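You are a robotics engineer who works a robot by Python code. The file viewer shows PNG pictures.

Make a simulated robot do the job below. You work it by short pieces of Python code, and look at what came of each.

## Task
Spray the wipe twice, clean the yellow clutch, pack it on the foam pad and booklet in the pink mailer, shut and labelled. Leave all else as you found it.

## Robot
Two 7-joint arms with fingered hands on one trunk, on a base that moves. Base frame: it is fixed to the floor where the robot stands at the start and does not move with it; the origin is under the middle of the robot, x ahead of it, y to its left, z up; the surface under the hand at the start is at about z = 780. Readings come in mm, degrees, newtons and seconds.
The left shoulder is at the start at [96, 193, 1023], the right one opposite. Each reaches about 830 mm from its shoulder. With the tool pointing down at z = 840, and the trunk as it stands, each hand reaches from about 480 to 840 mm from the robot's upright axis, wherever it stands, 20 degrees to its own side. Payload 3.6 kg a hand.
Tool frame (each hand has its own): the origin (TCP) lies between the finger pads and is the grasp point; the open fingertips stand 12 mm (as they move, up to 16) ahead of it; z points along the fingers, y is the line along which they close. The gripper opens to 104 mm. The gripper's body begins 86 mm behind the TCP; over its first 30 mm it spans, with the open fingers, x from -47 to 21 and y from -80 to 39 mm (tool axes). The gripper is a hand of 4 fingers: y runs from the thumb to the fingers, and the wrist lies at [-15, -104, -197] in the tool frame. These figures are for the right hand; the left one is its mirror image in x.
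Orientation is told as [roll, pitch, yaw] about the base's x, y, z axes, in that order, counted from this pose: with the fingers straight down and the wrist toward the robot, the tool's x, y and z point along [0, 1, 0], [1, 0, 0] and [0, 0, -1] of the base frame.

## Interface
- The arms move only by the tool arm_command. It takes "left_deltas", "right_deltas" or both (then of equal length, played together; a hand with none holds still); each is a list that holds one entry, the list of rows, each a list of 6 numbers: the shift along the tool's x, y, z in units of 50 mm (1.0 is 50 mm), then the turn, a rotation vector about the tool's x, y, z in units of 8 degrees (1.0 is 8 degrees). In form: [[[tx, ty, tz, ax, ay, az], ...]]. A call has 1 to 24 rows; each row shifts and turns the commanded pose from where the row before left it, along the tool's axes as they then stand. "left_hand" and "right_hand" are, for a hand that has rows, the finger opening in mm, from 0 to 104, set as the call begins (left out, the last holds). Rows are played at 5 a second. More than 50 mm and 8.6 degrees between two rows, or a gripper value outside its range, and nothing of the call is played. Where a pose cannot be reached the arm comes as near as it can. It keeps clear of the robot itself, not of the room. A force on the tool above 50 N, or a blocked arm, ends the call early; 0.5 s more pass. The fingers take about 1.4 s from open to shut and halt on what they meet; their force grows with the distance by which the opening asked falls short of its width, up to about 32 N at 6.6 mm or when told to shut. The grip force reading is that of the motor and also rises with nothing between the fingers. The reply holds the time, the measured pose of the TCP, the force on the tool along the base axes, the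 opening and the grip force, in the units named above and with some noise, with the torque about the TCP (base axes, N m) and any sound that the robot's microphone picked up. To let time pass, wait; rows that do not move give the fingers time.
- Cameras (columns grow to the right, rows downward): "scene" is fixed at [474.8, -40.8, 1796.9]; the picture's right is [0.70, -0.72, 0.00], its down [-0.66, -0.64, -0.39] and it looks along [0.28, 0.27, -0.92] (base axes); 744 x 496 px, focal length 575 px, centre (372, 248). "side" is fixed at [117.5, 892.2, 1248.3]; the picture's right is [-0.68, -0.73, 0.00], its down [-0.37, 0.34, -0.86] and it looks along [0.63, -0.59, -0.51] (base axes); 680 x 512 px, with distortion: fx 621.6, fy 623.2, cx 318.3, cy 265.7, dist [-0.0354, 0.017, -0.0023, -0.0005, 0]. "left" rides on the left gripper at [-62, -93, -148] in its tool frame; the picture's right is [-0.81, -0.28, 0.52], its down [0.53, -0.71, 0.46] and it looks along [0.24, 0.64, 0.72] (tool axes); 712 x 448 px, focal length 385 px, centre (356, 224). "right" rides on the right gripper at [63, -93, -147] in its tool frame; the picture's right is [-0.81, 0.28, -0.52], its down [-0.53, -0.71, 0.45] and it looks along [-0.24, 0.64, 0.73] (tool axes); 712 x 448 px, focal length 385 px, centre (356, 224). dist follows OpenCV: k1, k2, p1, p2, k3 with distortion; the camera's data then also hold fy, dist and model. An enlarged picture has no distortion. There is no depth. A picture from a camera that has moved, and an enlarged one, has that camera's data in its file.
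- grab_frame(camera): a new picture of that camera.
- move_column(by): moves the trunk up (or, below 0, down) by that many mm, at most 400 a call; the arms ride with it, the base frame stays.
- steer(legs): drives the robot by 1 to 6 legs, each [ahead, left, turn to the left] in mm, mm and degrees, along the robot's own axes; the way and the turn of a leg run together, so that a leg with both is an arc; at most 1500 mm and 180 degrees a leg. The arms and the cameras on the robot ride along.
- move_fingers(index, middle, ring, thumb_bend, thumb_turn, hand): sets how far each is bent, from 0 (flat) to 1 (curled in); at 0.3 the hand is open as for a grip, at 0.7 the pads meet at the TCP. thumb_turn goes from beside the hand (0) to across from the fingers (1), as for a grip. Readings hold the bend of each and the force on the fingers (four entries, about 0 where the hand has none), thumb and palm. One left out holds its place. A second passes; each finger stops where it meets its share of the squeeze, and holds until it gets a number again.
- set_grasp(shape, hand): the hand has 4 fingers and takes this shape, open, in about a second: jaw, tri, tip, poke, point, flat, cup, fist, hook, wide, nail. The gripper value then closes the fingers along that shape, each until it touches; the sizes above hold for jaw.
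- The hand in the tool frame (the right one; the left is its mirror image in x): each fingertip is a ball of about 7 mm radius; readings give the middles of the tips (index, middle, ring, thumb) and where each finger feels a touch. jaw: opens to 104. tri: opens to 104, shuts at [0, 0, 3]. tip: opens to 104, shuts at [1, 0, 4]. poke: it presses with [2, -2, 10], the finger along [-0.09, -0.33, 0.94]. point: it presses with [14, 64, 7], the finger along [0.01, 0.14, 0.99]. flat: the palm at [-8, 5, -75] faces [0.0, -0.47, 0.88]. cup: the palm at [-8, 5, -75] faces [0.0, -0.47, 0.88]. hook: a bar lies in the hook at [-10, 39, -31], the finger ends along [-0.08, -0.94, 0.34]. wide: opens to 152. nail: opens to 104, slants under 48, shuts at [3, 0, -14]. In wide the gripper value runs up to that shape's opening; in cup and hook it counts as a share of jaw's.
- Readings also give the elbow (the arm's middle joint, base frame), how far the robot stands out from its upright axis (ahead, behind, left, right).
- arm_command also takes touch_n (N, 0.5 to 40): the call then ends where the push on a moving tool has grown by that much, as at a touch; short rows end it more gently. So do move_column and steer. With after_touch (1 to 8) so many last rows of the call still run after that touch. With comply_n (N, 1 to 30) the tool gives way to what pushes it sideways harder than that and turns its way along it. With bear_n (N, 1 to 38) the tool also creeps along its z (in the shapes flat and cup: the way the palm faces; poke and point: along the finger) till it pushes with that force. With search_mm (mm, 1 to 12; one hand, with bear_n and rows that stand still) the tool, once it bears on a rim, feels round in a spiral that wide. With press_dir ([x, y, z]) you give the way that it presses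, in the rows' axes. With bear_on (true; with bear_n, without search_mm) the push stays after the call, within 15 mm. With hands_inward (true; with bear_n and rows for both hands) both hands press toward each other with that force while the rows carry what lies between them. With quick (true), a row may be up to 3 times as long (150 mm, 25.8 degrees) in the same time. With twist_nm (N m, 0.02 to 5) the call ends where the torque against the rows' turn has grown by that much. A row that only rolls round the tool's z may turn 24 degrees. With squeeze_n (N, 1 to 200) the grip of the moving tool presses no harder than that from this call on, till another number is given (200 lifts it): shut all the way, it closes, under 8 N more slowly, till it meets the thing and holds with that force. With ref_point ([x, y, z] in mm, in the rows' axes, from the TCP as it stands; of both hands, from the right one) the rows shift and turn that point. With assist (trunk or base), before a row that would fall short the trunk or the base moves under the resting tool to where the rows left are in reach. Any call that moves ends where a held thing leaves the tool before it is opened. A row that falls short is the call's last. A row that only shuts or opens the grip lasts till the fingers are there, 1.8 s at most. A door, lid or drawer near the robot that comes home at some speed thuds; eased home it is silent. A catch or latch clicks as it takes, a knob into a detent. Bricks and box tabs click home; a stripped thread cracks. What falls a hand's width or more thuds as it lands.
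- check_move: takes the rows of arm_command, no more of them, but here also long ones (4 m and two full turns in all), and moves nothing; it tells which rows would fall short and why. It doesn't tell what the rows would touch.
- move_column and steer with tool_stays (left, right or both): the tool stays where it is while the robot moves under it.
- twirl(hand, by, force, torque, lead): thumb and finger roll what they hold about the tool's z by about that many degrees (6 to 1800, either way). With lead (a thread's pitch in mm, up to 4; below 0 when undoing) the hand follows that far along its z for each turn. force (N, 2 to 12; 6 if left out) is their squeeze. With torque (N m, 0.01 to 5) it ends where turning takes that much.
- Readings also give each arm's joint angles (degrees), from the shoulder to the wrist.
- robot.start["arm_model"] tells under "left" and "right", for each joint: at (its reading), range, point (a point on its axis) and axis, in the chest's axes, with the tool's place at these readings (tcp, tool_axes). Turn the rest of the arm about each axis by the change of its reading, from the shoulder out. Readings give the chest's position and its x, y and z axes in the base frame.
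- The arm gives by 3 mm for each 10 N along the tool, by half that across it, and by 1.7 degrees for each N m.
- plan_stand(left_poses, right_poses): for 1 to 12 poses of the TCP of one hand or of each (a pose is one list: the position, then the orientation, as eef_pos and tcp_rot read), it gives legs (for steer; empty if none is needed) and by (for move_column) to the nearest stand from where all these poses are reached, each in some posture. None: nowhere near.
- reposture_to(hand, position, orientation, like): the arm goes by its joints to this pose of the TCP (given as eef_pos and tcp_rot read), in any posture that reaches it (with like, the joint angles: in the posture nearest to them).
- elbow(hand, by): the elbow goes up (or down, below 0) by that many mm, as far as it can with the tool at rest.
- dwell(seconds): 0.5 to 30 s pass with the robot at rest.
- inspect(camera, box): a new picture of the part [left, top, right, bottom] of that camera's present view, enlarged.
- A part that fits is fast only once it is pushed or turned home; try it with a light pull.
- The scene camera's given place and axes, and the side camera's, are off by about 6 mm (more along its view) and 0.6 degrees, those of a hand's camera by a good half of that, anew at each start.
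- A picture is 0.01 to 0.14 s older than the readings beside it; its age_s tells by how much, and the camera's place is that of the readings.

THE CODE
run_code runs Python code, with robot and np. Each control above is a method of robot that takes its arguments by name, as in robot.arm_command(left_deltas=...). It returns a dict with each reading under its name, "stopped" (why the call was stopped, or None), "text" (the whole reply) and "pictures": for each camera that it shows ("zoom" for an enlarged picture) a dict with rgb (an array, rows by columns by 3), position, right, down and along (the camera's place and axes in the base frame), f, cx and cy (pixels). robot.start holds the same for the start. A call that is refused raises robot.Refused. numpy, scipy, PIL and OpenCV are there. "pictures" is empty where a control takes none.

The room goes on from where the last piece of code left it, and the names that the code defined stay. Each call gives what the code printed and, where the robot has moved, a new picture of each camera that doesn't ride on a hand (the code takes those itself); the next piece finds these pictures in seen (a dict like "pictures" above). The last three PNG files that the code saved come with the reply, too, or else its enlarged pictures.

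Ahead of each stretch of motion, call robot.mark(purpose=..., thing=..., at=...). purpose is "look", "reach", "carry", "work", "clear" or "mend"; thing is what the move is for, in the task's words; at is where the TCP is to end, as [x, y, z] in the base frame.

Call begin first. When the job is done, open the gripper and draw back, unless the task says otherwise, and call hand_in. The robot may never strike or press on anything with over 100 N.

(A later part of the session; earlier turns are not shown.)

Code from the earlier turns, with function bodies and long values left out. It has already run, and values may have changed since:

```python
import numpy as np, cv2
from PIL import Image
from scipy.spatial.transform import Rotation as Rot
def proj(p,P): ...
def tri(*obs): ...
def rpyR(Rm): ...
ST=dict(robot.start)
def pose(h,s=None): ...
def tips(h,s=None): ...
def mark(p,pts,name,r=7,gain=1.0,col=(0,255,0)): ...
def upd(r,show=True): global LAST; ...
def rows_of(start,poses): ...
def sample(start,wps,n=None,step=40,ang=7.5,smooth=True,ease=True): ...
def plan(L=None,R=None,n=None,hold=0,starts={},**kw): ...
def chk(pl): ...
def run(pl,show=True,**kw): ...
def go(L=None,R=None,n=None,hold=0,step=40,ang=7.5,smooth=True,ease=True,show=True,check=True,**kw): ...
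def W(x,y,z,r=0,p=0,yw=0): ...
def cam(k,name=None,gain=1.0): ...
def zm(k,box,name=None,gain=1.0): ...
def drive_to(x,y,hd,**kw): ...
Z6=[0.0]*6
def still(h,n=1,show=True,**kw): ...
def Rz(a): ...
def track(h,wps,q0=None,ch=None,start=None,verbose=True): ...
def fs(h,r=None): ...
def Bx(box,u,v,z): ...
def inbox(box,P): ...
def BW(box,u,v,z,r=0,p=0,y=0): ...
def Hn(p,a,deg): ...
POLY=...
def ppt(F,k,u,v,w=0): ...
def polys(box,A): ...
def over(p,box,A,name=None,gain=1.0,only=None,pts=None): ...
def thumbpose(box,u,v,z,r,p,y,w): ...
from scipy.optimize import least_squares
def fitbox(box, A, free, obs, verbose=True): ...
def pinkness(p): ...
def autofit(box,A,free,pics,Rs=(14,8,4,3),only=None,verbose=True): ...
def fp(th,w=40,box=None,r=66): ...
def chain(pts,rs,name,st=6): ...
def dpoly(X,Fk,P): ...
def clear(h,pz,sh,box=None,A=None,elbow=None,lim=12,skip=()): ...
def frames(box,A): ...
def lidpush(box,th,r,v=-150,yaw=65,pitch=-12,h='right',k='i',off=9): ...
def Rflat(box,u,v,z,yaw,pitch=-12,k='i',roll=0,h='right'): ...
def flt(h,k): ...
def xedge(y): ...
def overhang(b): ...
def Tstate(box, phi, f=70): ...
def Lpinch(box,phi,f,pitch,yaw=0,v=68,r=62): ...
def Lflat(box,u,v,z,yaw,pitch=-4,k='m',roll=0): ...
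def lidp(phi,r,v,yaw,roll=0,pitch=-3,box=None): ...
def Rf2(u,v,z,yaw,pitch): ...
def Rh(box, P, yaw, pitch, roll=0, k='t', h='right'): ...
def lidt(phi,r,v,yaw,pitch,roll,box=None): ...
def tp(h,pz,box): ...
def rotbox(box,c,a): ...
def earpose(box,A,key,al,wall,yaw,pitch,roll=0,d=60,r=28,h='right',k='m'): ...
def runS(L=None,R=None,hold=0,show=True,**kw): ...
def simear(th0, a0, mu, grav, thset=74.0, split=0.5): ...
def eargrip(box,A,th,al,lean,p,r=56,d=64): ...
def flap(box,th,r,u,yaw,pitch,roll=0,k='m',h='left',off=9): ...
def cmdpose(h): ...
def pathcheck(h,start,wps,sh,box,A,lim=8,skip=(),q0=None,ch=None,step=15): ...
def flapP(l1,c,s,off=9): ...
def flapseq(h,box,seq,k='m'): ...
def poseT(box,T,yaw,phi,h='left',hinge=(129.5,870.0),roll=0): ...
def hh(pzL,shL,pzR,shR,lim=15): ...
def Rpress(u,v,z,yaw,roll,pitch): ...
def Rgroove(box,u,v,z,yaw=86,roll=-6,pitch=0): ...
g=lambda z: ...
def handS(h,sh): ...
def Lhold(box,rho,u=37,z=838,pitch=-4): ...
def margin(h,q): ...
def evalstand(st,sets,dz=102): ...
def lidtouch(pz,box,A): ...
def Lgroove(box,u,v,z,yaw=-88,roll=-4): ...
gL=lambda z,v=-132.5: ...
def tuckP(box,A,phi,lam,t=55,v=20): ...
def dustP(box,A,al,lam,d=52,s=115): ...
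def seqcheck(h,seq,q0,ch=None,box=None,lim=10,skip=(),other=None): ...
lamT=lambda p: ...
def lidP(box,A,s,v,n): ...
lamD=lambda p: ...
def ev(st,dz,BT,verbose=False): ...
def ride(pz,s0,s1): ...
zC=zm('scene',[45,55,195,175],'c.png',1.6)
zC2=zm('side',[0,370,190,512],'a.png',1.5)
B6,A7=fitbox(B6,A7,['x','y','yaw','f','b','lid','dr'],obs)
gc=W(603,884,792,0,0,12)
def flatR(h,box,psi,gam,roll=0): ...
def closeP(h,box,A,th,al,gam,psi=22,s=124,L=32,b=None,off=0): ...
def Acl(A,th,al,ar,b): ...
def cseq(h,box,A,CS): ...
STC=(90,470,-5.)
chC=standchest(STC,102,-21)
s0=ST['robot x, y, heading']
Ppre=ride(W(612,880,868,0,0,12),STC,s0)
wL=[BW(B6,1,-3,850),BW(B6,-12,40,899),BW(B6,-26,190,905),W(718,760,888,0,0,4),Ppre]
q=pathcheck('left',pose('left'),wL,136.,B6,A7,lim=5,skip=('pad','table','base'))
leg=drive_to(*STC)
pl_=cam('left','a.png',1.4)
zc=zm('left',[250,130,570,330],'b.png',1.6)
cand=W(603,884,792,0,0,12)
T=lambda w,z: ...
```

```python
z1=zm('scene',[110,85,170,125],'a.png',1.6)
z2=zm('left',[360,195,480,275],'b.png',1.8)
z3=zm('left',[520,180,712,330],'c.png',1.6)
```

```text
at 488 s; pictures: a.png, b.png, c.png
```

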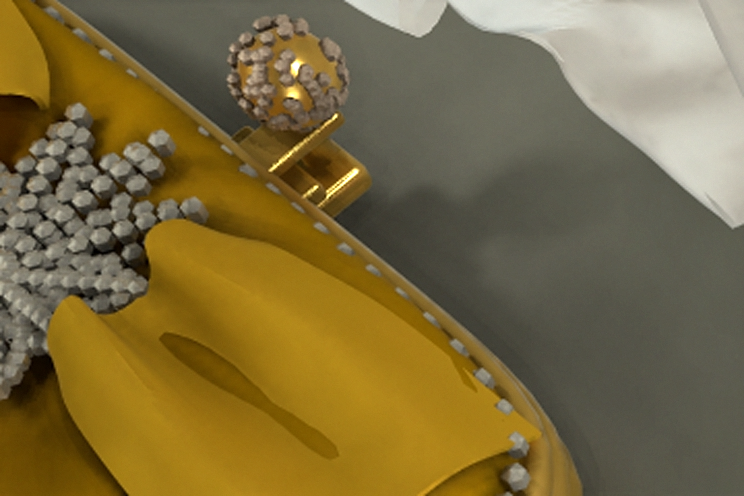

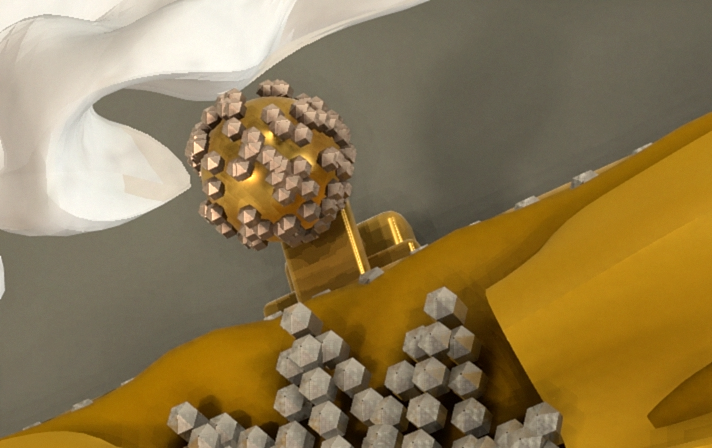

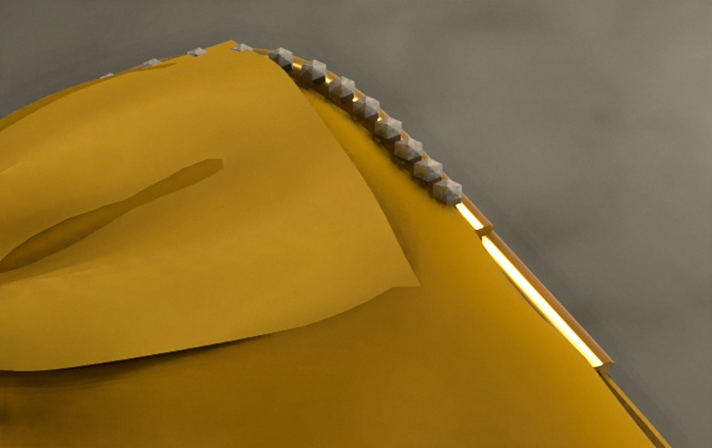

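```python
for nm,o in (('tip mid',((z1,78,114),(z2,299,319))),('tip r',((z1,162,143),(z2,443,303))),('tip rr',((z1,192,209),(z2,543,420))),('plate',((z1,366,178),(z2,400,214))),('ball',((z1,288,73),(z2,272,166))),
   ('frame end',((zC,430,389),(z3,603,368),(zC2,334,205))),('bead',((zC,464,337),(z3,447,191),(zC2,259,143))),('bow c',((zC,417,331),(z3,418,286),(zC2,237,168))),('bow back',((z1,541,435),(z3,231,41)))):
    print(nm,tri(*o))
```

```text
tip mid (array([643.7, 859.6, 843.6]), [1.0, 1.0])
tip r (array([648.6, 850.1, 834.6]), [4.4, 4.4])
tip rr (array([644.3, 848.3, 818.9]), [7.1, 7.1])
plate (array([679.9, 859.5, 795.8]), [0.6, 0.6])
ball (array([679.1, 867.2, 816.9]), [0.0, 0.0])
frame end (array([594.9, 758.8, 805.3]), [0.3, 1.5, 1.4])
bead (array([624.2, 765.7, 812.5]), [0.5, 1.2, 1.0])
bow c (array([608.3, 777. , 821.8]), [0.4, 1.2, 1.0])
bow back (array([665.6, 783.7, 809.2]), [0.4, 0.4])
at 488 s; pictures: none, as the robot has not moved
```

```python
for nm,o in (('a',((z1,162,143),(z2,299,319))),('b',((z1,192,209),(z2,443,303))),('c',((z1,78,114),(z2,185,418)))): print(nm,tri(*o))
gc=W(603,884,796,0,0,12)
go(L=[W(603.5,884,835,0,0,12),gc],n=5,left_hand=146); print(np.round(tips('left'),1))
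pl_=cam('left','b.png',1.4); zC3=zm('scene',[45,55,195,175],'a.png',1.6)
```

```text
a (array([654.8, 865.5, 822.9]), [0.5, 0.5])
b (array([650.1, 850.1, 823.7]), [0.4, 0.4])
c (array([648.4, 880.1, 823.3]), [0.4, 0.4])
t 490.3 stopped None base [91.0, 470.3, -5.1] chest [150.2, 464.2, 1138.2]
  left [603.0, 885.3, 794.1] [-0.1, 0.0, 12.2] F [-1.4, -1.2, 0.2] w 145.7 g 0.1 ff [0.0, 0.0, 0.1, 0.0, 0.7, 0.0] q [79.8, 87.9, -73.1, 106.0, 48.3, -40.9, 57.1] el [246.0, 964.2, 1111.2]
  right [595.0, 150.5, 948.3] [0.0, -0.2, 96.4] F [0.5, 0.1, -0.3] w 58.6 g 0.1 ff [0.0, 0.0, 0.0, 0.1, 0.0, 0.0] q [117.2, 54.4, -80.1, 71.6, 122.6, -91.3, -82.1] el [335.4, 17.1, 1118.5]
  extra {'left_touch': [None, None, None, [1.6, -56.5, -22.9]], "left joints allow a turn about the tool's z of": [10.0, -150.0], 'stops so far': 1}
[[682.9 896.2 806.3]
 [678.7 913.1 805.5]
 [675.  929.1 807.2]
 [523.2 867.2 806.8]]
at 490 s; pictures: scene, side, b.png, a.png
```

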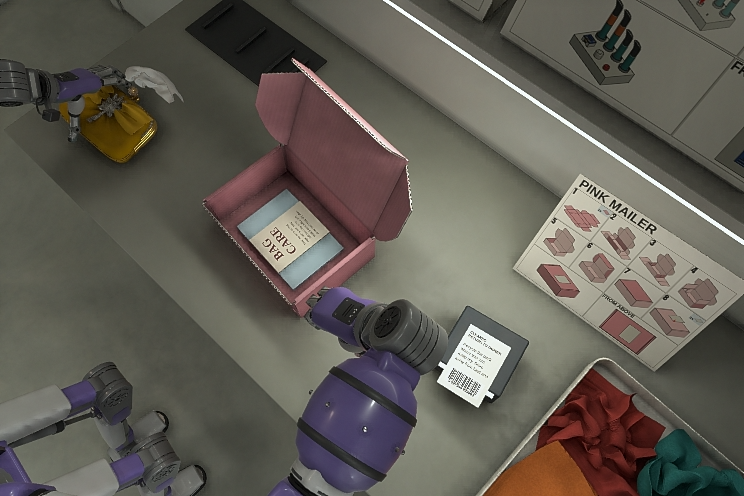

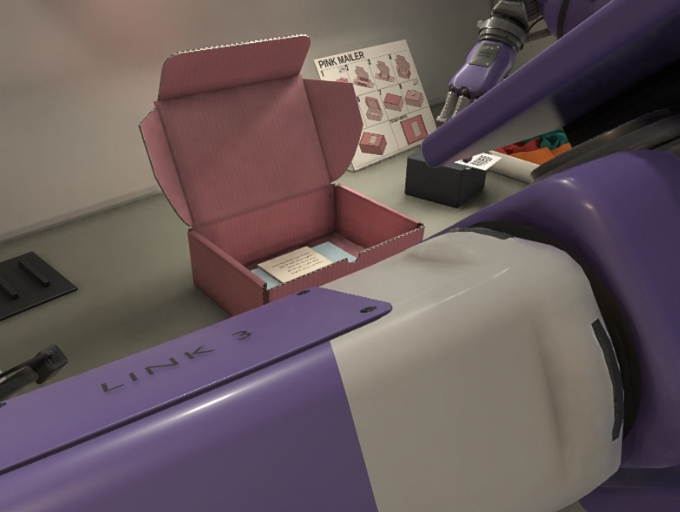

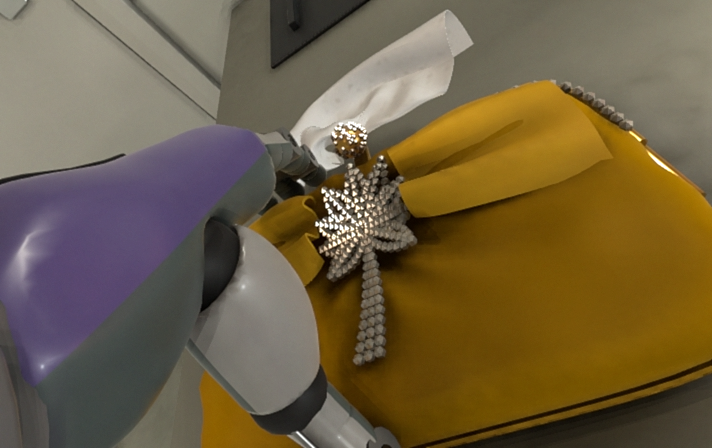

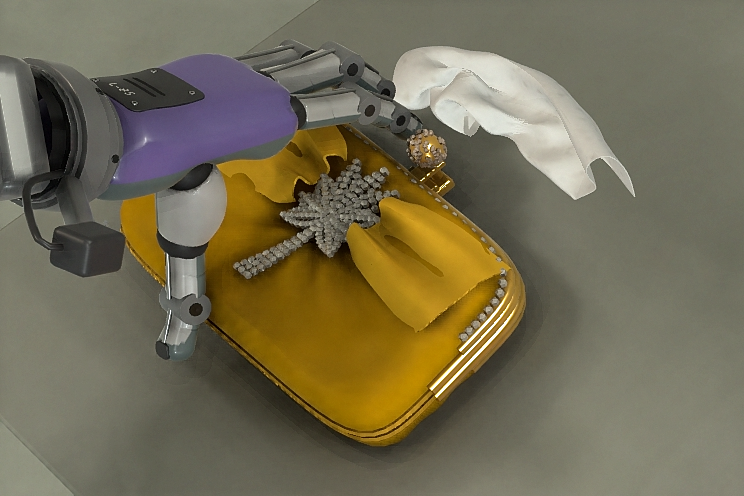

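```python
tg=W(602.5,884.5,799,0,1.0,12)
print([np.round(tg[0]+tg[1]@np.array(t),1) for t in((-6,68,-2),(0,-69,-4.6))])
pl={'left_deltas':[rows_of(pose('left'),[tg])+[Z6]*4]}
run(pl,left_hand=0,squeeze_n=26); fs('left'); print(np.round(tips('left'),1))
p,Rm=pose('left'); print([None if t is None else np.round(p+Rm@np.array(t),1) for t in LAST['left_touch']])
pl_=cam('left','b.png',1.4); zC3=zm('scene',[45,55,195,175],'a.png',1.6)
```

```text
[array([670.3, 892.8, 799.8]), array([535.1, 870.2, 804.8])]
t 491.8 stopped None base [91.0, 470.4, -5.1] chest [150.3, 464.2, 1138.2]
  left [602.5, 885.0, 799.5] [0.1, 0.6, 11.5] F [1.5, 0.0, 2.1] w 129.7 g 25.8 ff [2.3, 1.2, 1.0, 0.0, 2.7, 0.0] q [80.3, 88.0, -72.5, 106.0, 50.3, -41.9, 54.8] el [245.3, 962.0, 1112.5]
  right [595.0, 150.5, 948.3] [0.0, -0.2, 96.4] F [0.4, -0.4, -0.5] w 58.6 g 0.0 ff [0.0, 0.0, 0.1, 0.1, 0.0, 0.1] q [117.2, 54.4, -80.1, 71.6, 122.6, -91.3, -82.1] el [335.4, 17.1, 1118.5]
  extra {'left_mean force': [0.69, 0.25, 0.88], 'left_touch': [[-6.0, 55.8, -14.1], [12.0, 58.4, -0.5], [28.0, 58.9, -2.4], [1.5, -57.3, -19.9]], 'right_mean force': [-0.09, -0.03, -0.04], "left joints allow a turn about the tool's z of": [20.0, -150.0], 'stops so far': 1}
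t 491.8 tips [[-6.5, 63.7, -1.2], [11.2, 65.7, 1.1], [28.0, 64.7, -2.5], [0.0, -76.6, -8.2]] bend [0.28, 0.27, 0.27, 0.0, 1.0] ff [2.3, 1.2, 1.0, 0.0, 2.7, 0.0] touch [[-6.0, 55.8, -14.1], [12.0, 58.4, -0.5], [28.0, 58.9, -2.4], [1.5, -57.3, -19.9]] F [0.69, 0.25, 0.88] {}
[[666.2 891.3 800. ]
 [664.6 909.1 797.7]
 [660.3 925.3 801.4]
 [527.5 869.7 808.5]]
[array([658.5, 890.2, 813. ]), array([657.3, 908.4, 799.4]), array([654.7, 924.2, 801.3]), array([546.3, 875.1, 820. ])]
at 492 s; pictures: scene, side, b.png, a.png
```

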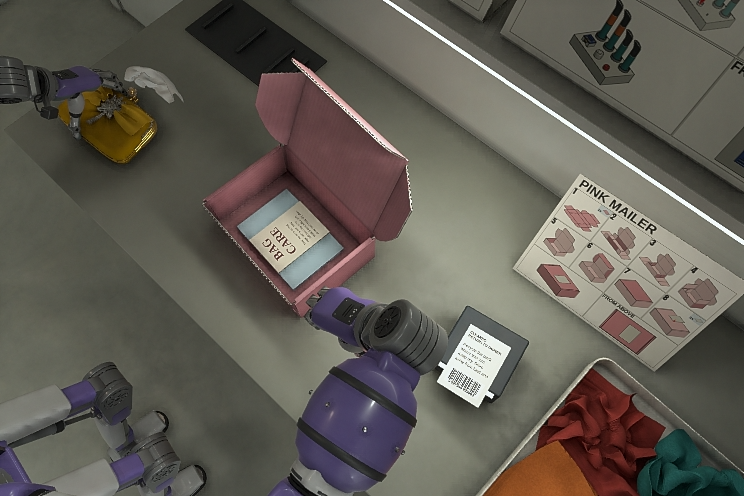

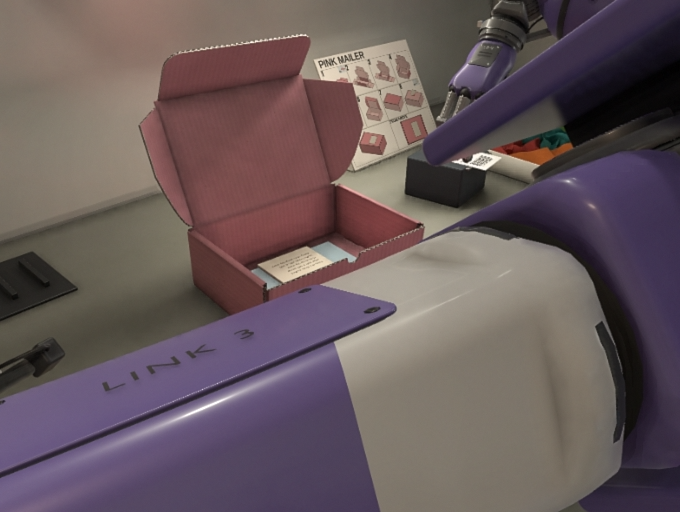

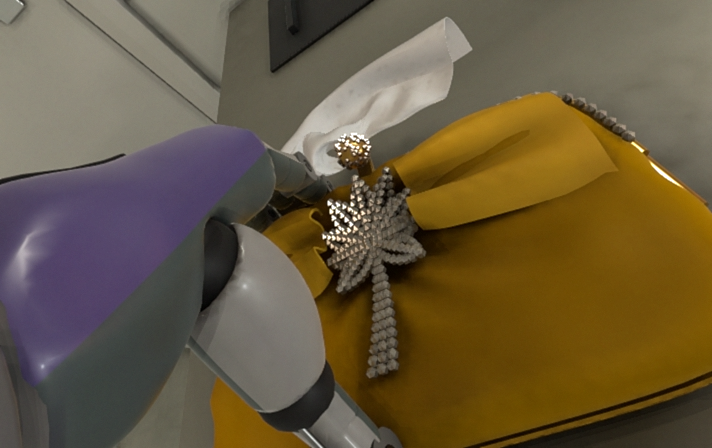

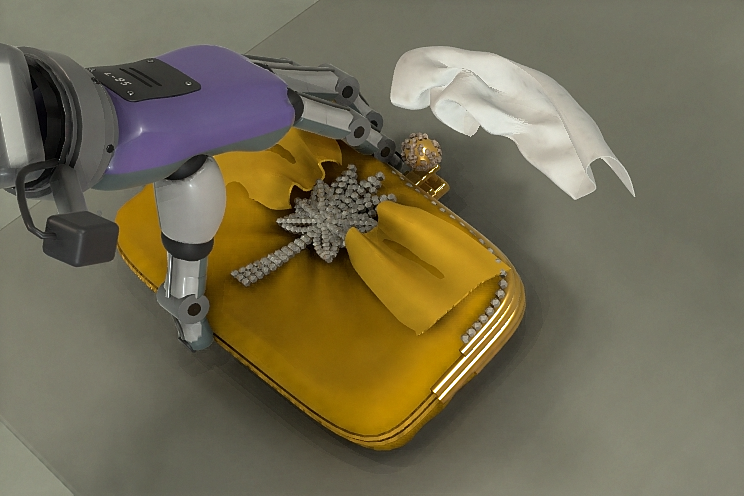

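```python
still('left',2); fs('left'); print(np.round(tips('left'),1))
p,Rm=pose('left'); print([None if t is None else np.round(p+Rm@np.array(t),1) for t in LAST['left_touch']]); print(LAST['text'][-600:])
pl_=cam('left','b.png',1.4); zC3=zm('scene',[45,55,195,175],'a.png',1.6); zt=zm('left',[250,330,450,448],'c.png',1.5)
```

```text
t 493.1 stopped None base [91.0, 470.3, -5.1] chest [149.9, 463.9, 1138.2]
  left [603.9, 883.8, 801.5] [0.1, 0.6, 11.5] F [-0.2, -0.6, 5.5] w 112.5 g 26.0 ff [16.1, 9.9, 5.0, 0.0, 30.2, 0.0] q [80.5, 88.0, -72.4, 106.0, 50.7, -42.2, 54.5] el [244.7, 963.1, 1111.6]
  right [594.7, 150.3, 948.3] [0.0, -0.2, 96.4] F [-0.1, -0.2, 0.0] w 58.6 g 0.0 ff [0.0, 0.0, 0.1, 0.1, 0.1, 0.0] q [117.2, 54.4, -80.1, 71.6, 122.6, -91.3, -82.1] el [335.4, 17.1, 1118.5]
  extra {'left_mean force': [-0.76, -0.39, 4.75], 'left_touch': [[-7.6, 55.2, -9.0], [10.8, 56.9, 2.7], [26.8, 57.2, -0.6], [-1.9, -64.0, -10.1]], 'right_mean force': [0.0, -0.37, 0.24], "left joints allow a turn about the tool's z of": [20.0, -150.0], 'stops so far': 1}
t 493.1 tips [[-5.8, 60.0, 0.9], [11.0, 60.6, 3.3], [28.0, 61.6, -0.8], [-0.7, -70.3, -2.6]] bend [0.31, 0.29, 0.29, 0.08, 0.96] ff [16.1, 9.9, 5.0, 0.0, 30.2, 0.0] touch [[-7.6, 55.2, -9.0], [10.8, 56.9, 2.7], [26.8, 57.2, -0.6], [-1.9, -64.0, -10.1]] F [-0.76, -0.39, 4.75] {}
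[[663.8 890.1 800. ]
 [661.1 906.7 797.6]
 [658.7 923.5 801.7]
 [535.2 869.1 804.8]]
[array([659.6, 887.4, 809.9]), array([657.5, 905.7, 798.2]), array([654.6, 921.5, 801.5]), array([541.7, 869.2, 812.3])]
.48, 1.0]
right_finger forces: [0.0, 0.0, 0.1, 0.1, 0.1, 0.0]
right_fingertips: [[6.6, 36.4, 4.0], [-10.9, 36.3, 3.6], [-28.1, 37.1, -0.5], [0.1, -38.1, 3.2]]
right_joint angles: [117.2, 54.4, -80.1, 71.6, 122.6, -91.3, -82.1]
right_elbow: [335.4, 17.1, 1118.5]
left joints allow a turn about the tool's z of: [20.0, -150.0]
trunk travel left (down, up): [-361.0, 175.0]
robot x, y, heading: [91.0, 470.3, -5.1]
stands out: [614.0, 271.0, 578.0, 507.0]
chest position: [149.9, 463.9, 1138.2]
chest axes: [[0.8543, -0.0744, -0.5145], [0.0869, 0.9962, 0.0003], [0.5125, -0.045, 0.8575]]
stops so far: 1
at 493 s; pictures: scene, side, b.png, a.png, c.png
```

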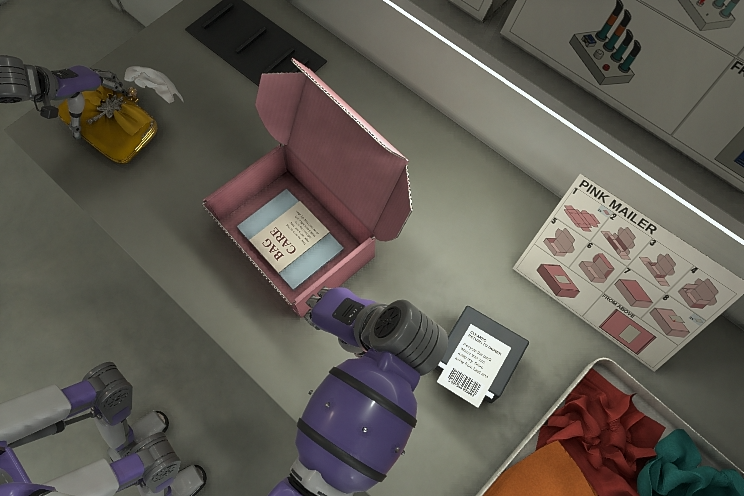

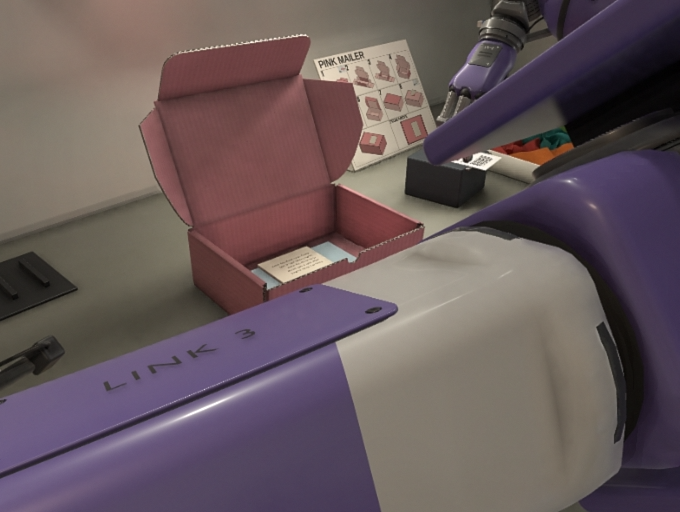

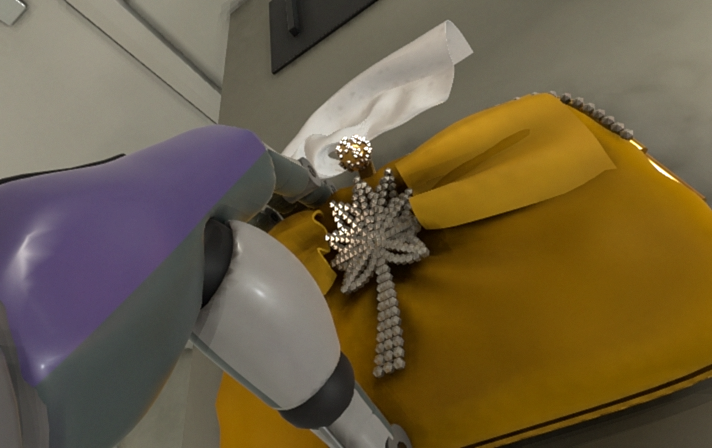

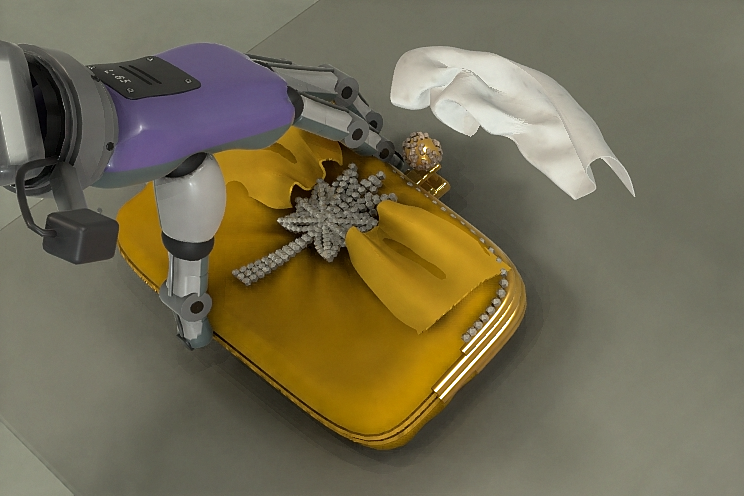

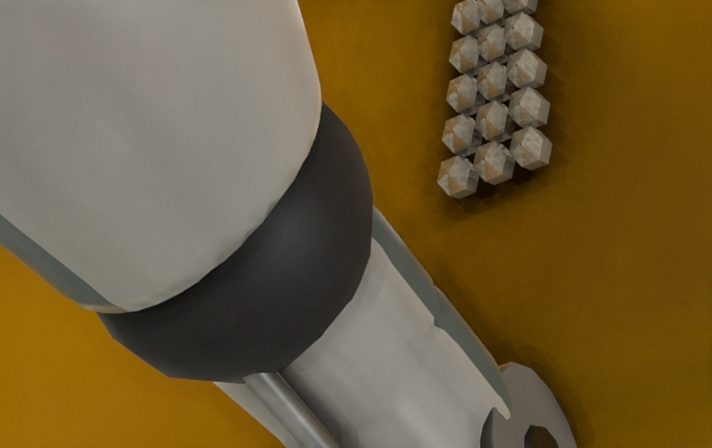

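```python
robot.mark(purpose='carry',thing='yellow clutch',at=[float(x) for x in BW(B6,0,25,815)[0]])
p,Rm=cmdpose('left'); pl_before=pl_
S=[(p+[0,0,dz],Rm) for dz in (3,8,15,23,30)]
run({'left_deltas':[rows_of((p,Rm),S)+[Z6]*3]}); fs('left'); print(ST['left_moment'])
pl_=cam('left','b.png',1.4); zC3=zm('scene',[45,55,195,175],'a.png',1.6)
```

```text
t 495.0 stopped None base [91.0, 470.3, -5.1] chest [150.4, 464.3, 1138.2]
  left [604.7, 883.4, 829.0] [0.3, 1.3, 11.6] F [-0.2, 0.1, -1.9] w 110.6 g 25.5 ff [17.1, 10.7, 7.3, 0.1, 34.0, 0.0] q [82.4, 89.6, -69.7, 108.0, 55.2, -46.2, 50.9] el [237.7, 964.3, 1118.0]
  right [595.2, 150.6, 948.3] [0.0, -0.2, 96.4] F [-0.4, 0.5, 0.4] w 58.6 g 0.1 ff [0.1, 0.0, 0.0, 0.1, 0.1, 0.0] q [117.2, 54.4, -80.1, 71.6, 122.6, -91.3, -82.1] el [335.4, 17.1, 1118.5]
  extra {'left_mean force': [-0.13, 0.03, -2.27], 'left_touch': [[-7.1, 53.8, -9.6], [11.2, 55.2, 3.0], [27.7, 55.9, 0.7], [-2.2, -65.0, -10.4]], 'right_mean force': [-0.08, -0.22, 0.23], "left joints allow a turn about the tool's z of": [180.0, -150.0], 'stops so far': 1}
t 495.0 tips [[-6.6, 58.5, 2.4], [10.9, 59.9, 4.5], [28.3, 61.3, -0.2], [-0.9, -70.8, -4.5]] bend [0.32, 0.29, 0.29, 0.07, 0.96] ff [17.1, 10.7, 7.3, 0.1, 34.0, 0.0] touch [[-7.1, 53.8, -9.6], [11.2, 55.2, 3.0], [27.7, 55.9, 0.7], [-2.2, -65.0, -10.4]] F [-0.13, 0.03, -2.27] {}
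[0.05, 0.0, 0.02]
at 495 s; pictures: scene, side, b.png, a.png
```

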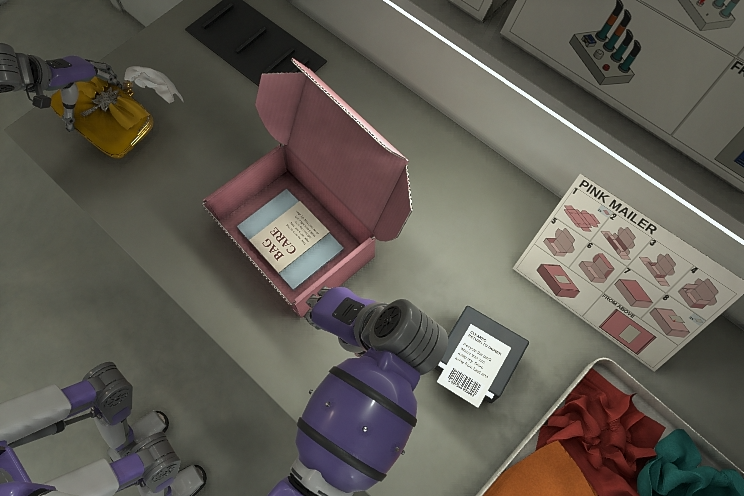

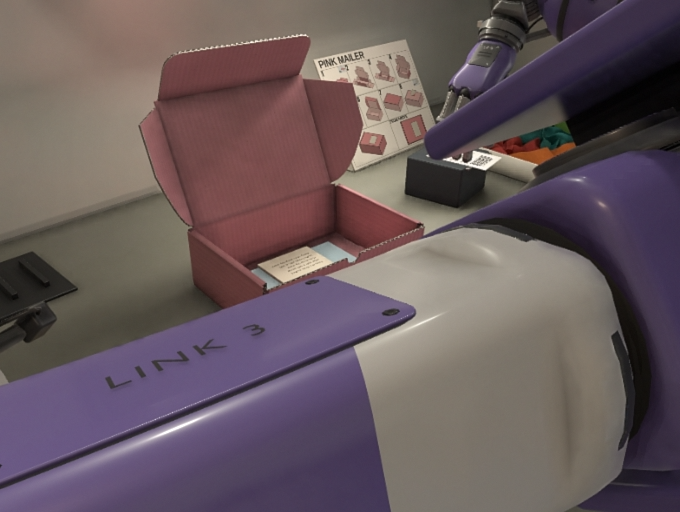

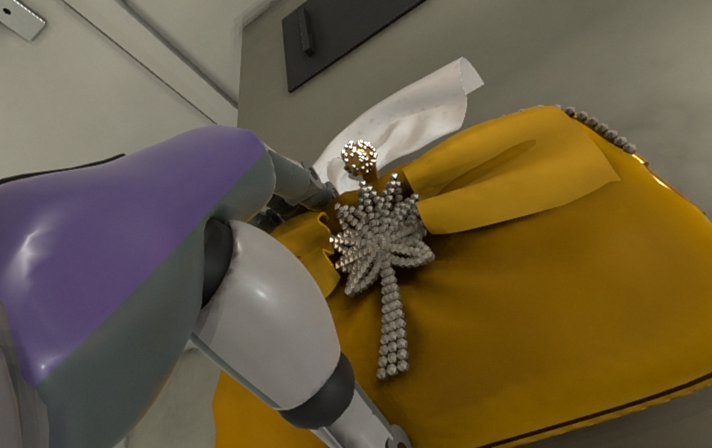

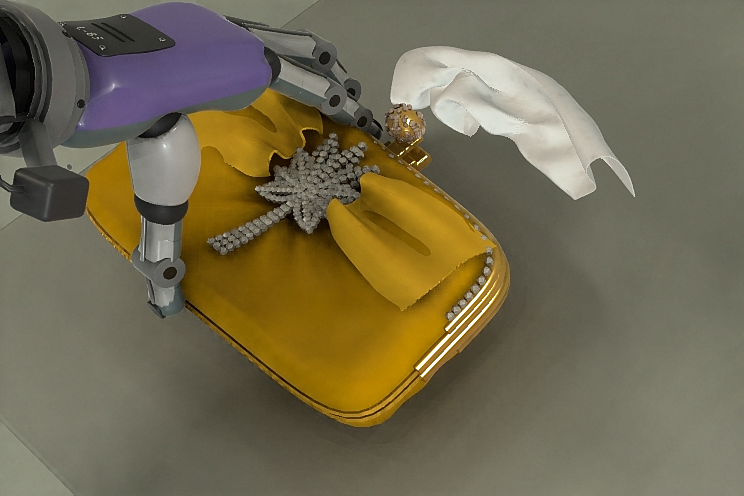

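```python
CP={'ball':(679.2,867.1,817),'stem':(569.5,869.6,820.6),'bow':(608.5,777.5,821),'fe':(594.9,758.8,805.3),'bb':(665.6,783.7,809.2)}
C0=np.array([604.5,858.5,801.]); CR0=Rz(2.5)
def fitclutch(obs,x0=np.zeros(6)):
    def T(x): return C0+x[:3],Rot.from_rotvec(np.radians(x[3:])).as_matrix()
    def res(x):
        c,Rm=T(x); o=[]
        for p,k,px,py in obs:
            P=c+Rm@(np.array(CP[k])-C0); o+=list((proj(p,P)-[px,py])*((P-p['position'])@p['along'])/p['f'])
        return np.array(o)
    s=least_squares(res,x0); c,Rm=T(s.x); print('centre',np.round(c,1),'rot',np.round(s.x[3:],1),'res',np.round(s.fun,1)); return c,Rm@CR0
cc,cR=fitclutch([(zC3,'ball',404,123),(zC3,'stem',216,245),(zC3,'bow',404,310),(zC3,'fe',417,369),(zC3,'bb',494,249),(pl_,'ball',359,158),(pl_,'stem',393,372),(pl_,'bow',620,181),(pl_,'bb',558,105)])
p,Rm=pose('left'); relc=(cR.T@(p-cc),cR.T@Rm); print(relc[0])
def clutchP(box,u,v,z,yaw=0):
    Rw=Rz(box[1]+yaw); return (Bx(box,u,v,z)+Rw@relc[0],Rw@relc[1])
ps=cam('scene'); pd=cam('side'); a=over(ps,B6,A7,None,1.3,only=['lid','tuck','dl','dr','f','l2','r2','r1','b']); Image.fromarray(a[30:350,170:470]).resize((900,960),Image.LANCZOS).save('a.png')
b=over(pd,B6,A7,None,1.2,only=['lid','tuck','dl','dr','f','l1','l2','r2']); Image.fromarray(b[20:340,120:440]).resize((960,960),Image.LANCZOS).save('b.png')
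pc=clutchP(B6,-2,0,816.5); print(pc[0],rpyR(pc[1]),[np.round(inbox(B6,pc[0]+pc[1]@np.array(t)),1) for t in ST['left_fingertips']])
```

```text
centre [600.7 854.5 827.3] rot [2.7 1.9 0.9] res [ 1.4  0.9 -0.5  0.7 -1.3  1.3 -1.6  1.2  1.2  0.4  1.5 -1.7 -0.6  0.6  2.9 -1.4 -7.2 -0.4]
[ 5.6 28.7  0.5]
[694.3 419.7 817. ] [-2.7 -0.   4.3] [array([ 62.5,  30.3, 814.9]), array([ 61.4,  47.7, 812. ]), array([ 60.3,  65.4, 815.8]), array([-66.3,  17.9, 821.5])]
at 495 s; pictures: a.png, b.png
```

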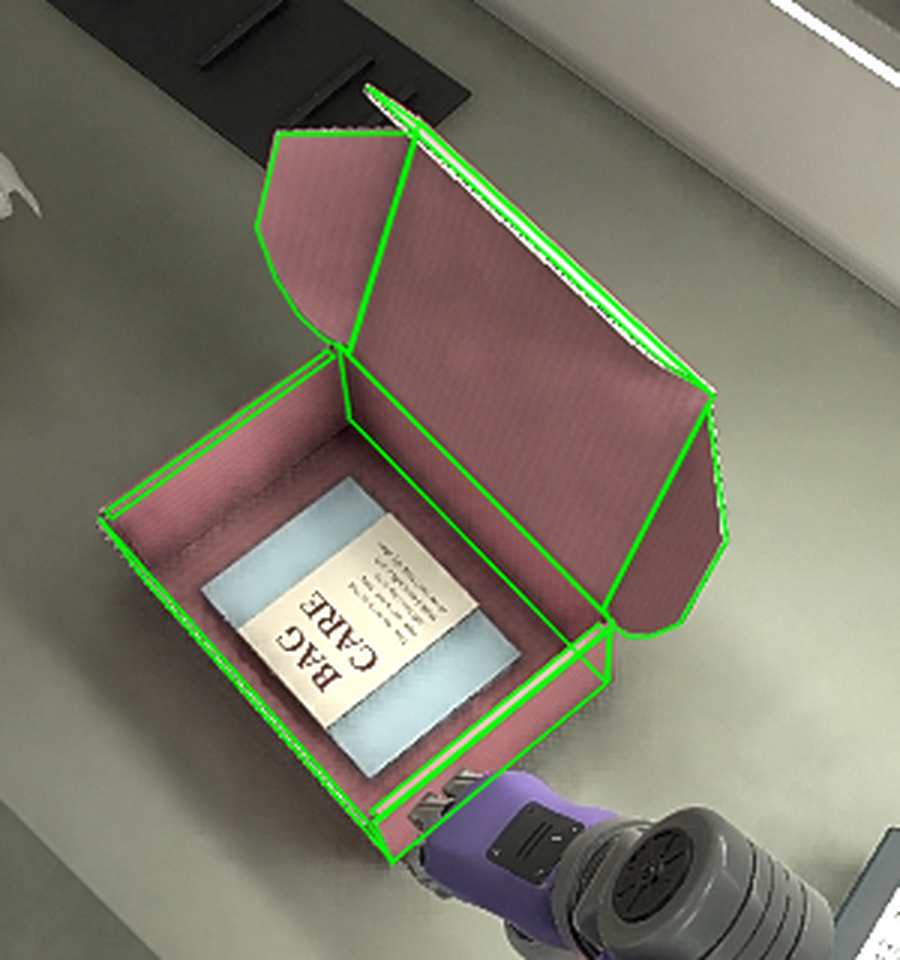

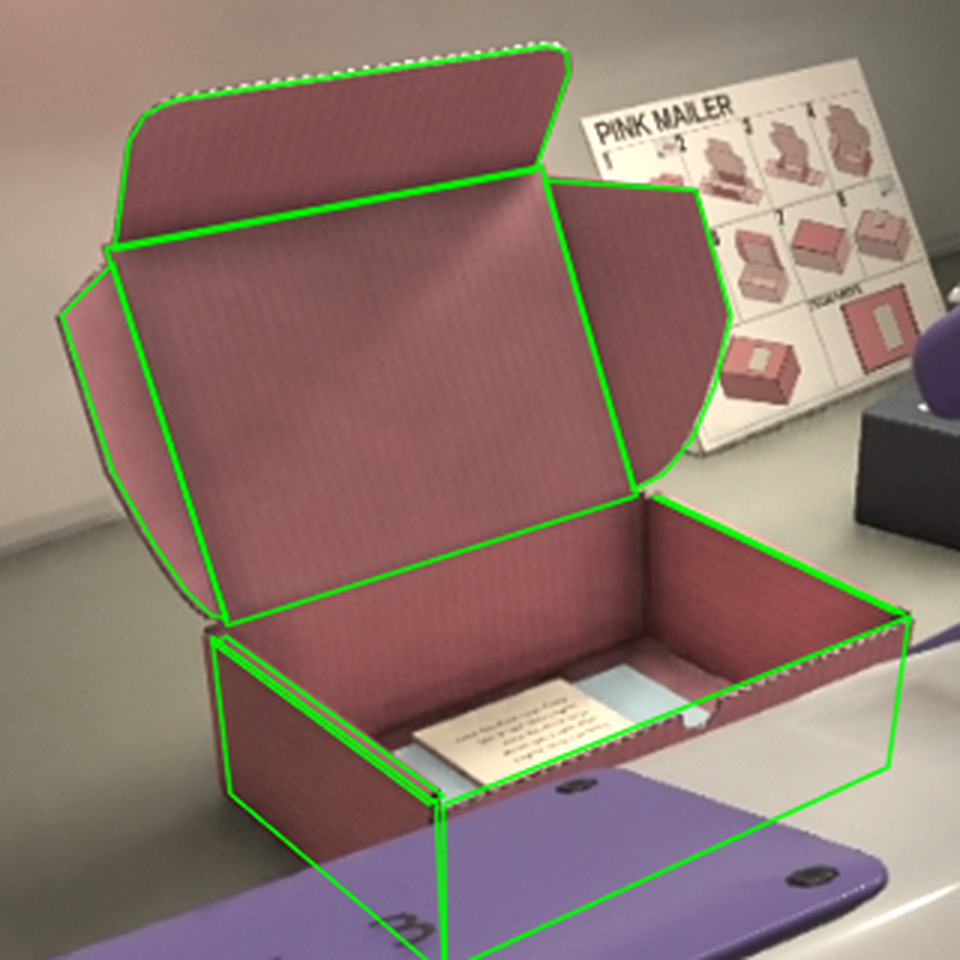

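```python
CPTS=np.array([(x,y,z) for x in(-62,0,62) for y in np.linspace(-105,105,15) for z in(-21,0,23)]+[(86,5,16),(78,5,27),(78,0,-6)],float)
def clutchclear(pz,box,A,lim=12):
    Rc=pz[1]@relc[1].T; c=pz[0]-Rc@relc[0]; X=np.c_[c+CPTS@Rc.T,np.zeros(len(CPTS))]; F=frames(box,A)
    return [f'{k} {d:.0f}' for k,P in POLY.items() for d in [dpoly(X,F[k],P).min()] if d<lim and k!='base']
p,Rm=pose('left')
wL=[(p+[2,-25,45],Rm),clutchP(B6,-58,270,908,2),clutchP(B6,-36,120,910),clutchP(B6,-10,12,905),clutchP(B6,-3,0,872),clutchP(B6,-2,0,838)]
for pz in sample(pose('left'),wL,ease=False,step=20): 
    c=clutchclear(pz,B6,A7,15)
    if c: print(np.round(inbox(B6,pz[0])),c)
q=pathcheck('left',pose('left'),wL,115.,B6,A7,lim=9,skip=('pad','table','base','clutch'))
print(hh(wL[-1],115.,pose('right'),60.))
pl=plan(L=wL,step=34,starts={'left':cmdpose('left')}); t=chk(pl)['text']
```

```text
[  3.  29. 858.] ['b 14', 'lid 13']
[  4.  29. 838.] ['b 9', 'lid 15']
left end q [ 97.8  18.3 -75.4  89.1  32.5 -84.6  76.8]
Lcam-Rr 130
18 rows: every row is in reach
left fingertips at the last pose, as now bent (base frame): [[752.0, 419.0, 838.0], [753.0, 436.0, 836.0], [752.0, 454.0, 839.0], [623.0, 415.0, 843.0]]
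at 495 s; pictures: scene, side
```

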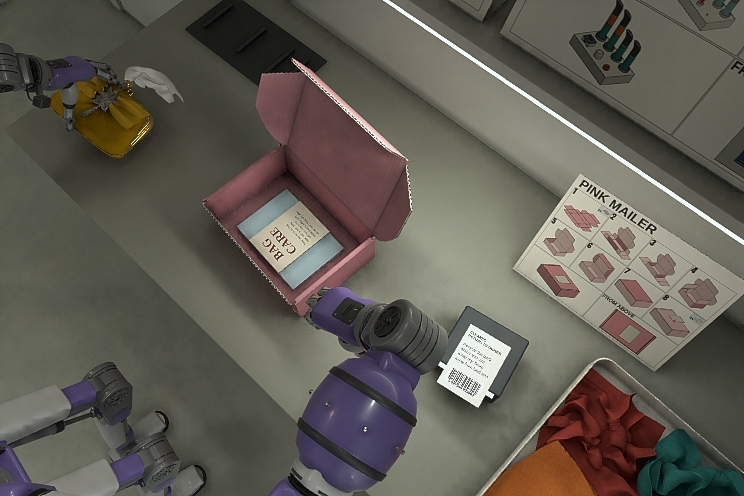

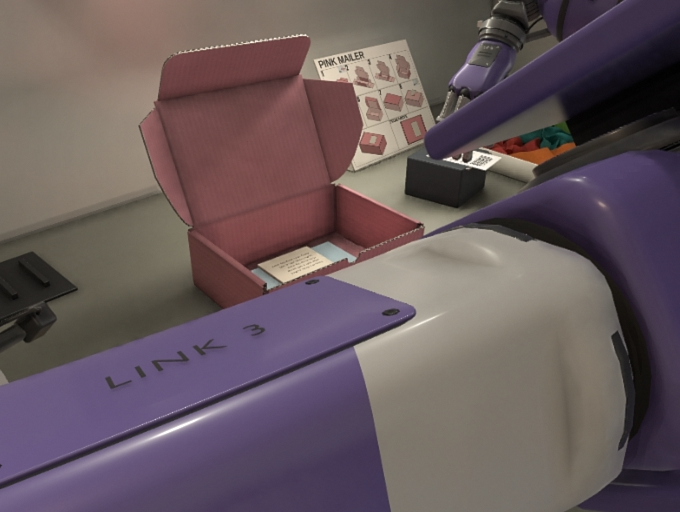

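```python
wL2=wL[:4]+[clutchP(B6,-4,1,890)]
pl=plan(L=wL2,step=34,starts={'left':cmdpose('left')}); t=chk(pl)['text']
if t.startswith('every'): run(pl); fs('left')
pl_=cam('left','b.png',1.3); zP=zm('scene',[195,135,385,325],'a.png',1.5); pr=cam('right','c.png',1.1)
```

```text
17 rows: every row is in reach
left fingertips at the last pose, as now bent (base frame): [[750.0, 420.0, 890.0], [751.0, 437.0, 887.0], [750.0, 454.0, 891.0], [621.0, 415.0, 895.0]]
t 499.0 stopped None base [91.0, 470.3, -5.1] chest [150.4, 464.3, 1136.7]
  left [693.5, 421.9, 890.9] [-2.8, -0.3, 4.5] F [-0.2, -0.2, -1.9] w 107.9 g 25.6 ff [14.7, 10.0, 7.5, 0.1, 30.4, 0.0] q [103.3, 19.1, -73.7, 92.2, 37.5, -89.6, 76.3] el [483.1, 703.5, 1041.8]
  right [595.3, 150.5, 948.2] [0.0, -0.2, 96.4] F [-0.4, 0.6, -0.2] w 58.6 g 0.1 ff [0.0, 0.0, 0.0, 0.1, 0.0, 0.0] q [117.4, 54.4, -80.1, 71.7, 122.6, -91.4, -82.0] el [335.4, 17.1, 1118.5]
  extra {'left_touch': [[-6.8, 52.7, -8.8], [11.2, 56.1, 4.0], [26.9, 55.7, 0.8], [-1.8, -66.3, -9.3]], "left joints allow a turn about the tool's z of": [130.0, -90.0], 'stops so far': 1}
t 499.0 tips [[-6.3, 58.3, 2.9], [10.2, 59.1, 4.0], [27.1, 60.8, 0.6], [-2.5, -71.5, -2.9]] bend [0.32, 0.3, 0.3, 0.09, 0.96] ff [14.7, 10.0, 7.5, 0.1, 30.4, 0.0] touch [[-6.8, 52.7, -8.8], [11.2, 56.1, 4.0], [26.9, 55.7, 0.8], [-1.8, -66.3, -9.3]] F None {}
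at 499 s; pictures: scene, side, b.png, a.png, c.png
```

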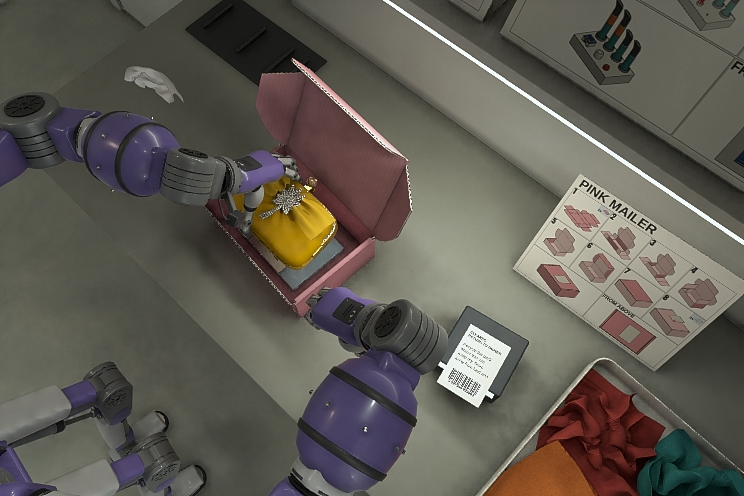

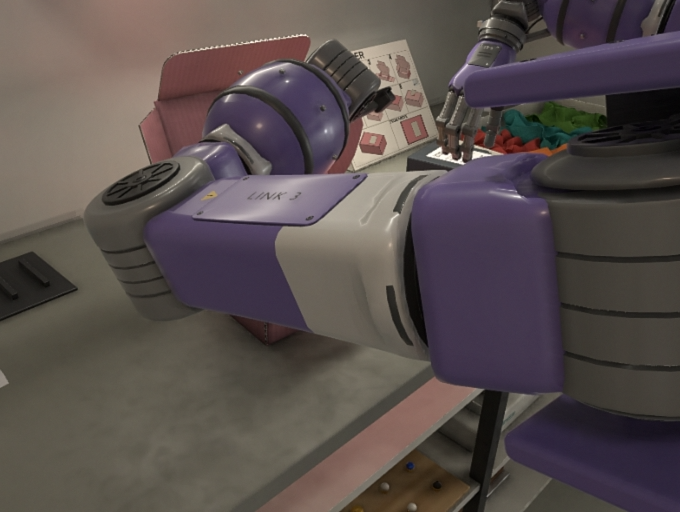

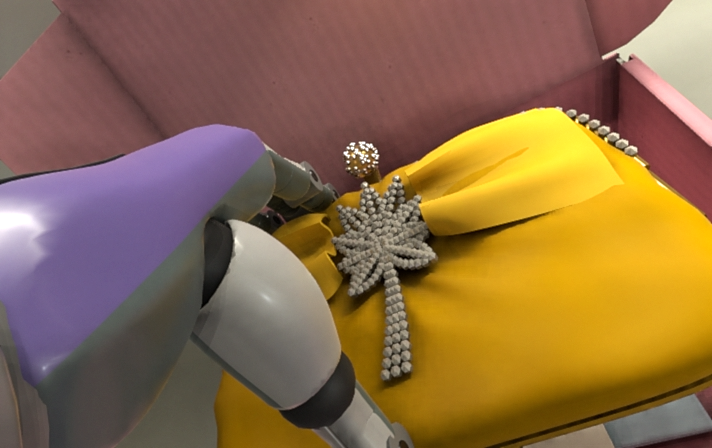

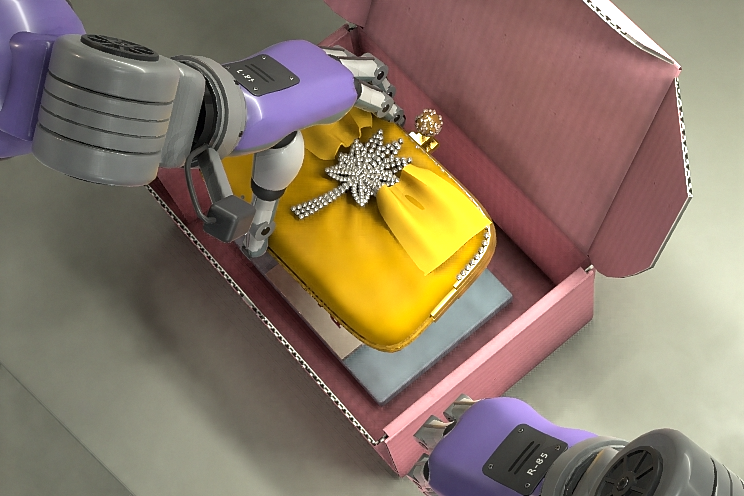

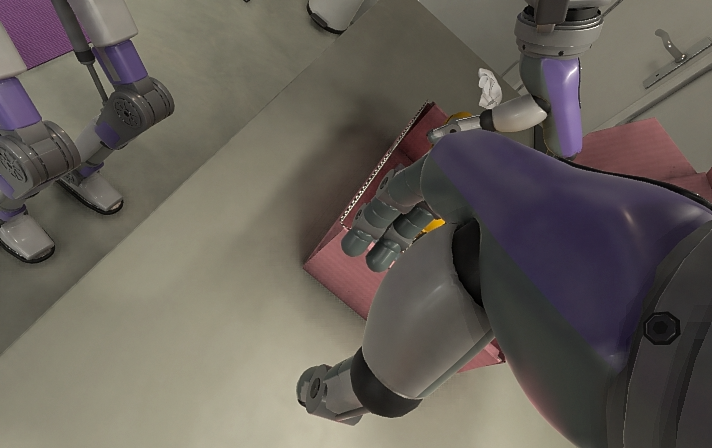

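```python
cc,cR=fitclutch([(zP,'ball',429,123),(zP,'stem',298,213),(zP,'bow',427,274),(zP,'fe',433,317),(pl_,'ball',361,159),(pl_,'stem',396,375),(pl_,'bow',623,184)],np.array([80,-466,89,0,0,-6.]))
print(inbox(B6,cc)); p,Rm=pose('left'); relc=(cR.T@(p-cc),cR.T@Rm); print(relc[0])
go(L=[clutchP(B6,-2.5,0,855),clutchP(B6,-2,0,825)],n=4,show=False)
pl=plan(L=[clutchP(B6,-2,0,812)],n=3,ease=False); run(pl,touch_n=3.0); fs('left')
pl_=cam('left','b.png',1.2); zP=zm('scene',[195,135,385,325],'a.png',1.5)
```

```text
centre [687.8 395.6 885.3] rot [ 0.4 -1.6 -5.6] res [ 0.6 -1.1 -0.8 -0.6  1.  -0.1 -0.3 -1.   0.9  0.2  0.7  0.8  0.7  0.5]
[ -1.3   4.2 885.3]
[ 4.5 26.6  5.3]
t 501.6 stopped stopped in row 3 (left hand): the force on the tool changed by as much as was asked; the commanded pose now lies on the row's line, as far along as the tool got base [91.0, 470.3, -5.1] chest [150.2, 465.2, 1138.1]
  left [692.1, 416.9, 823.2] [-3.4, 1.3, 3.7] F [-0.1, -0.4, -1.3] w 107.5 g 26.3 ff [23.8, 16.0, 4.9, 0.1, 41.9, 0.0] q [97.3, 18.2, -76.6, 87.6, 33.5, -82.0, 76.9] el [470.5, 701.8, 1012.8]
  right [594.9, 150.6, 948.3] [-0.1, -0.2, 96.3] F [-0.3, -0.2, -0.1] w 58.6 g 0.1 ff [0.1, 0.0, 0.1, 0.1, 0.0, 0.0] q [117.2, 54.4, -80.1, 71.6, 122.6, -91.3, -82.1] el [335.4, 17.1, 1118.5]
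  extra {'left_touch': [[-5.5, 56.5, -8.9], [12.4, 59.2, 3.3], [27.7, 59.0, 0.0], [-4.7, -62.0, -7.2]], "left joints allow a turn about the tool's z of": [120.0, -80.0], 'stops so far': 1, 'stopped in row 3 (left hand)': "the force on the tool changed by as much as was asked; the commanded pose now lies on the row's line, as far along as the tool got"}
t 501.6 tips [[-4.5, 62.9, 0.3], [11.7, 63.1, 3.5], [29.2, 62.9, -1.3], [-5.4, -67.0, -0.7]] bend [0.27, 0.28, 0.28, 0.35, 0.95] ff [23.8, 16.0, 4.9, 0.1, 41.9, 0.0] touch [[-5.5, 56.5, -8.9], [12.4, 59.2, 3.3], [27.7, 59.0, 0.0], [-4.7, -62.0, -7.2]] F None {}
at 502 s; pictures: scene, side, b.png, a.png
```

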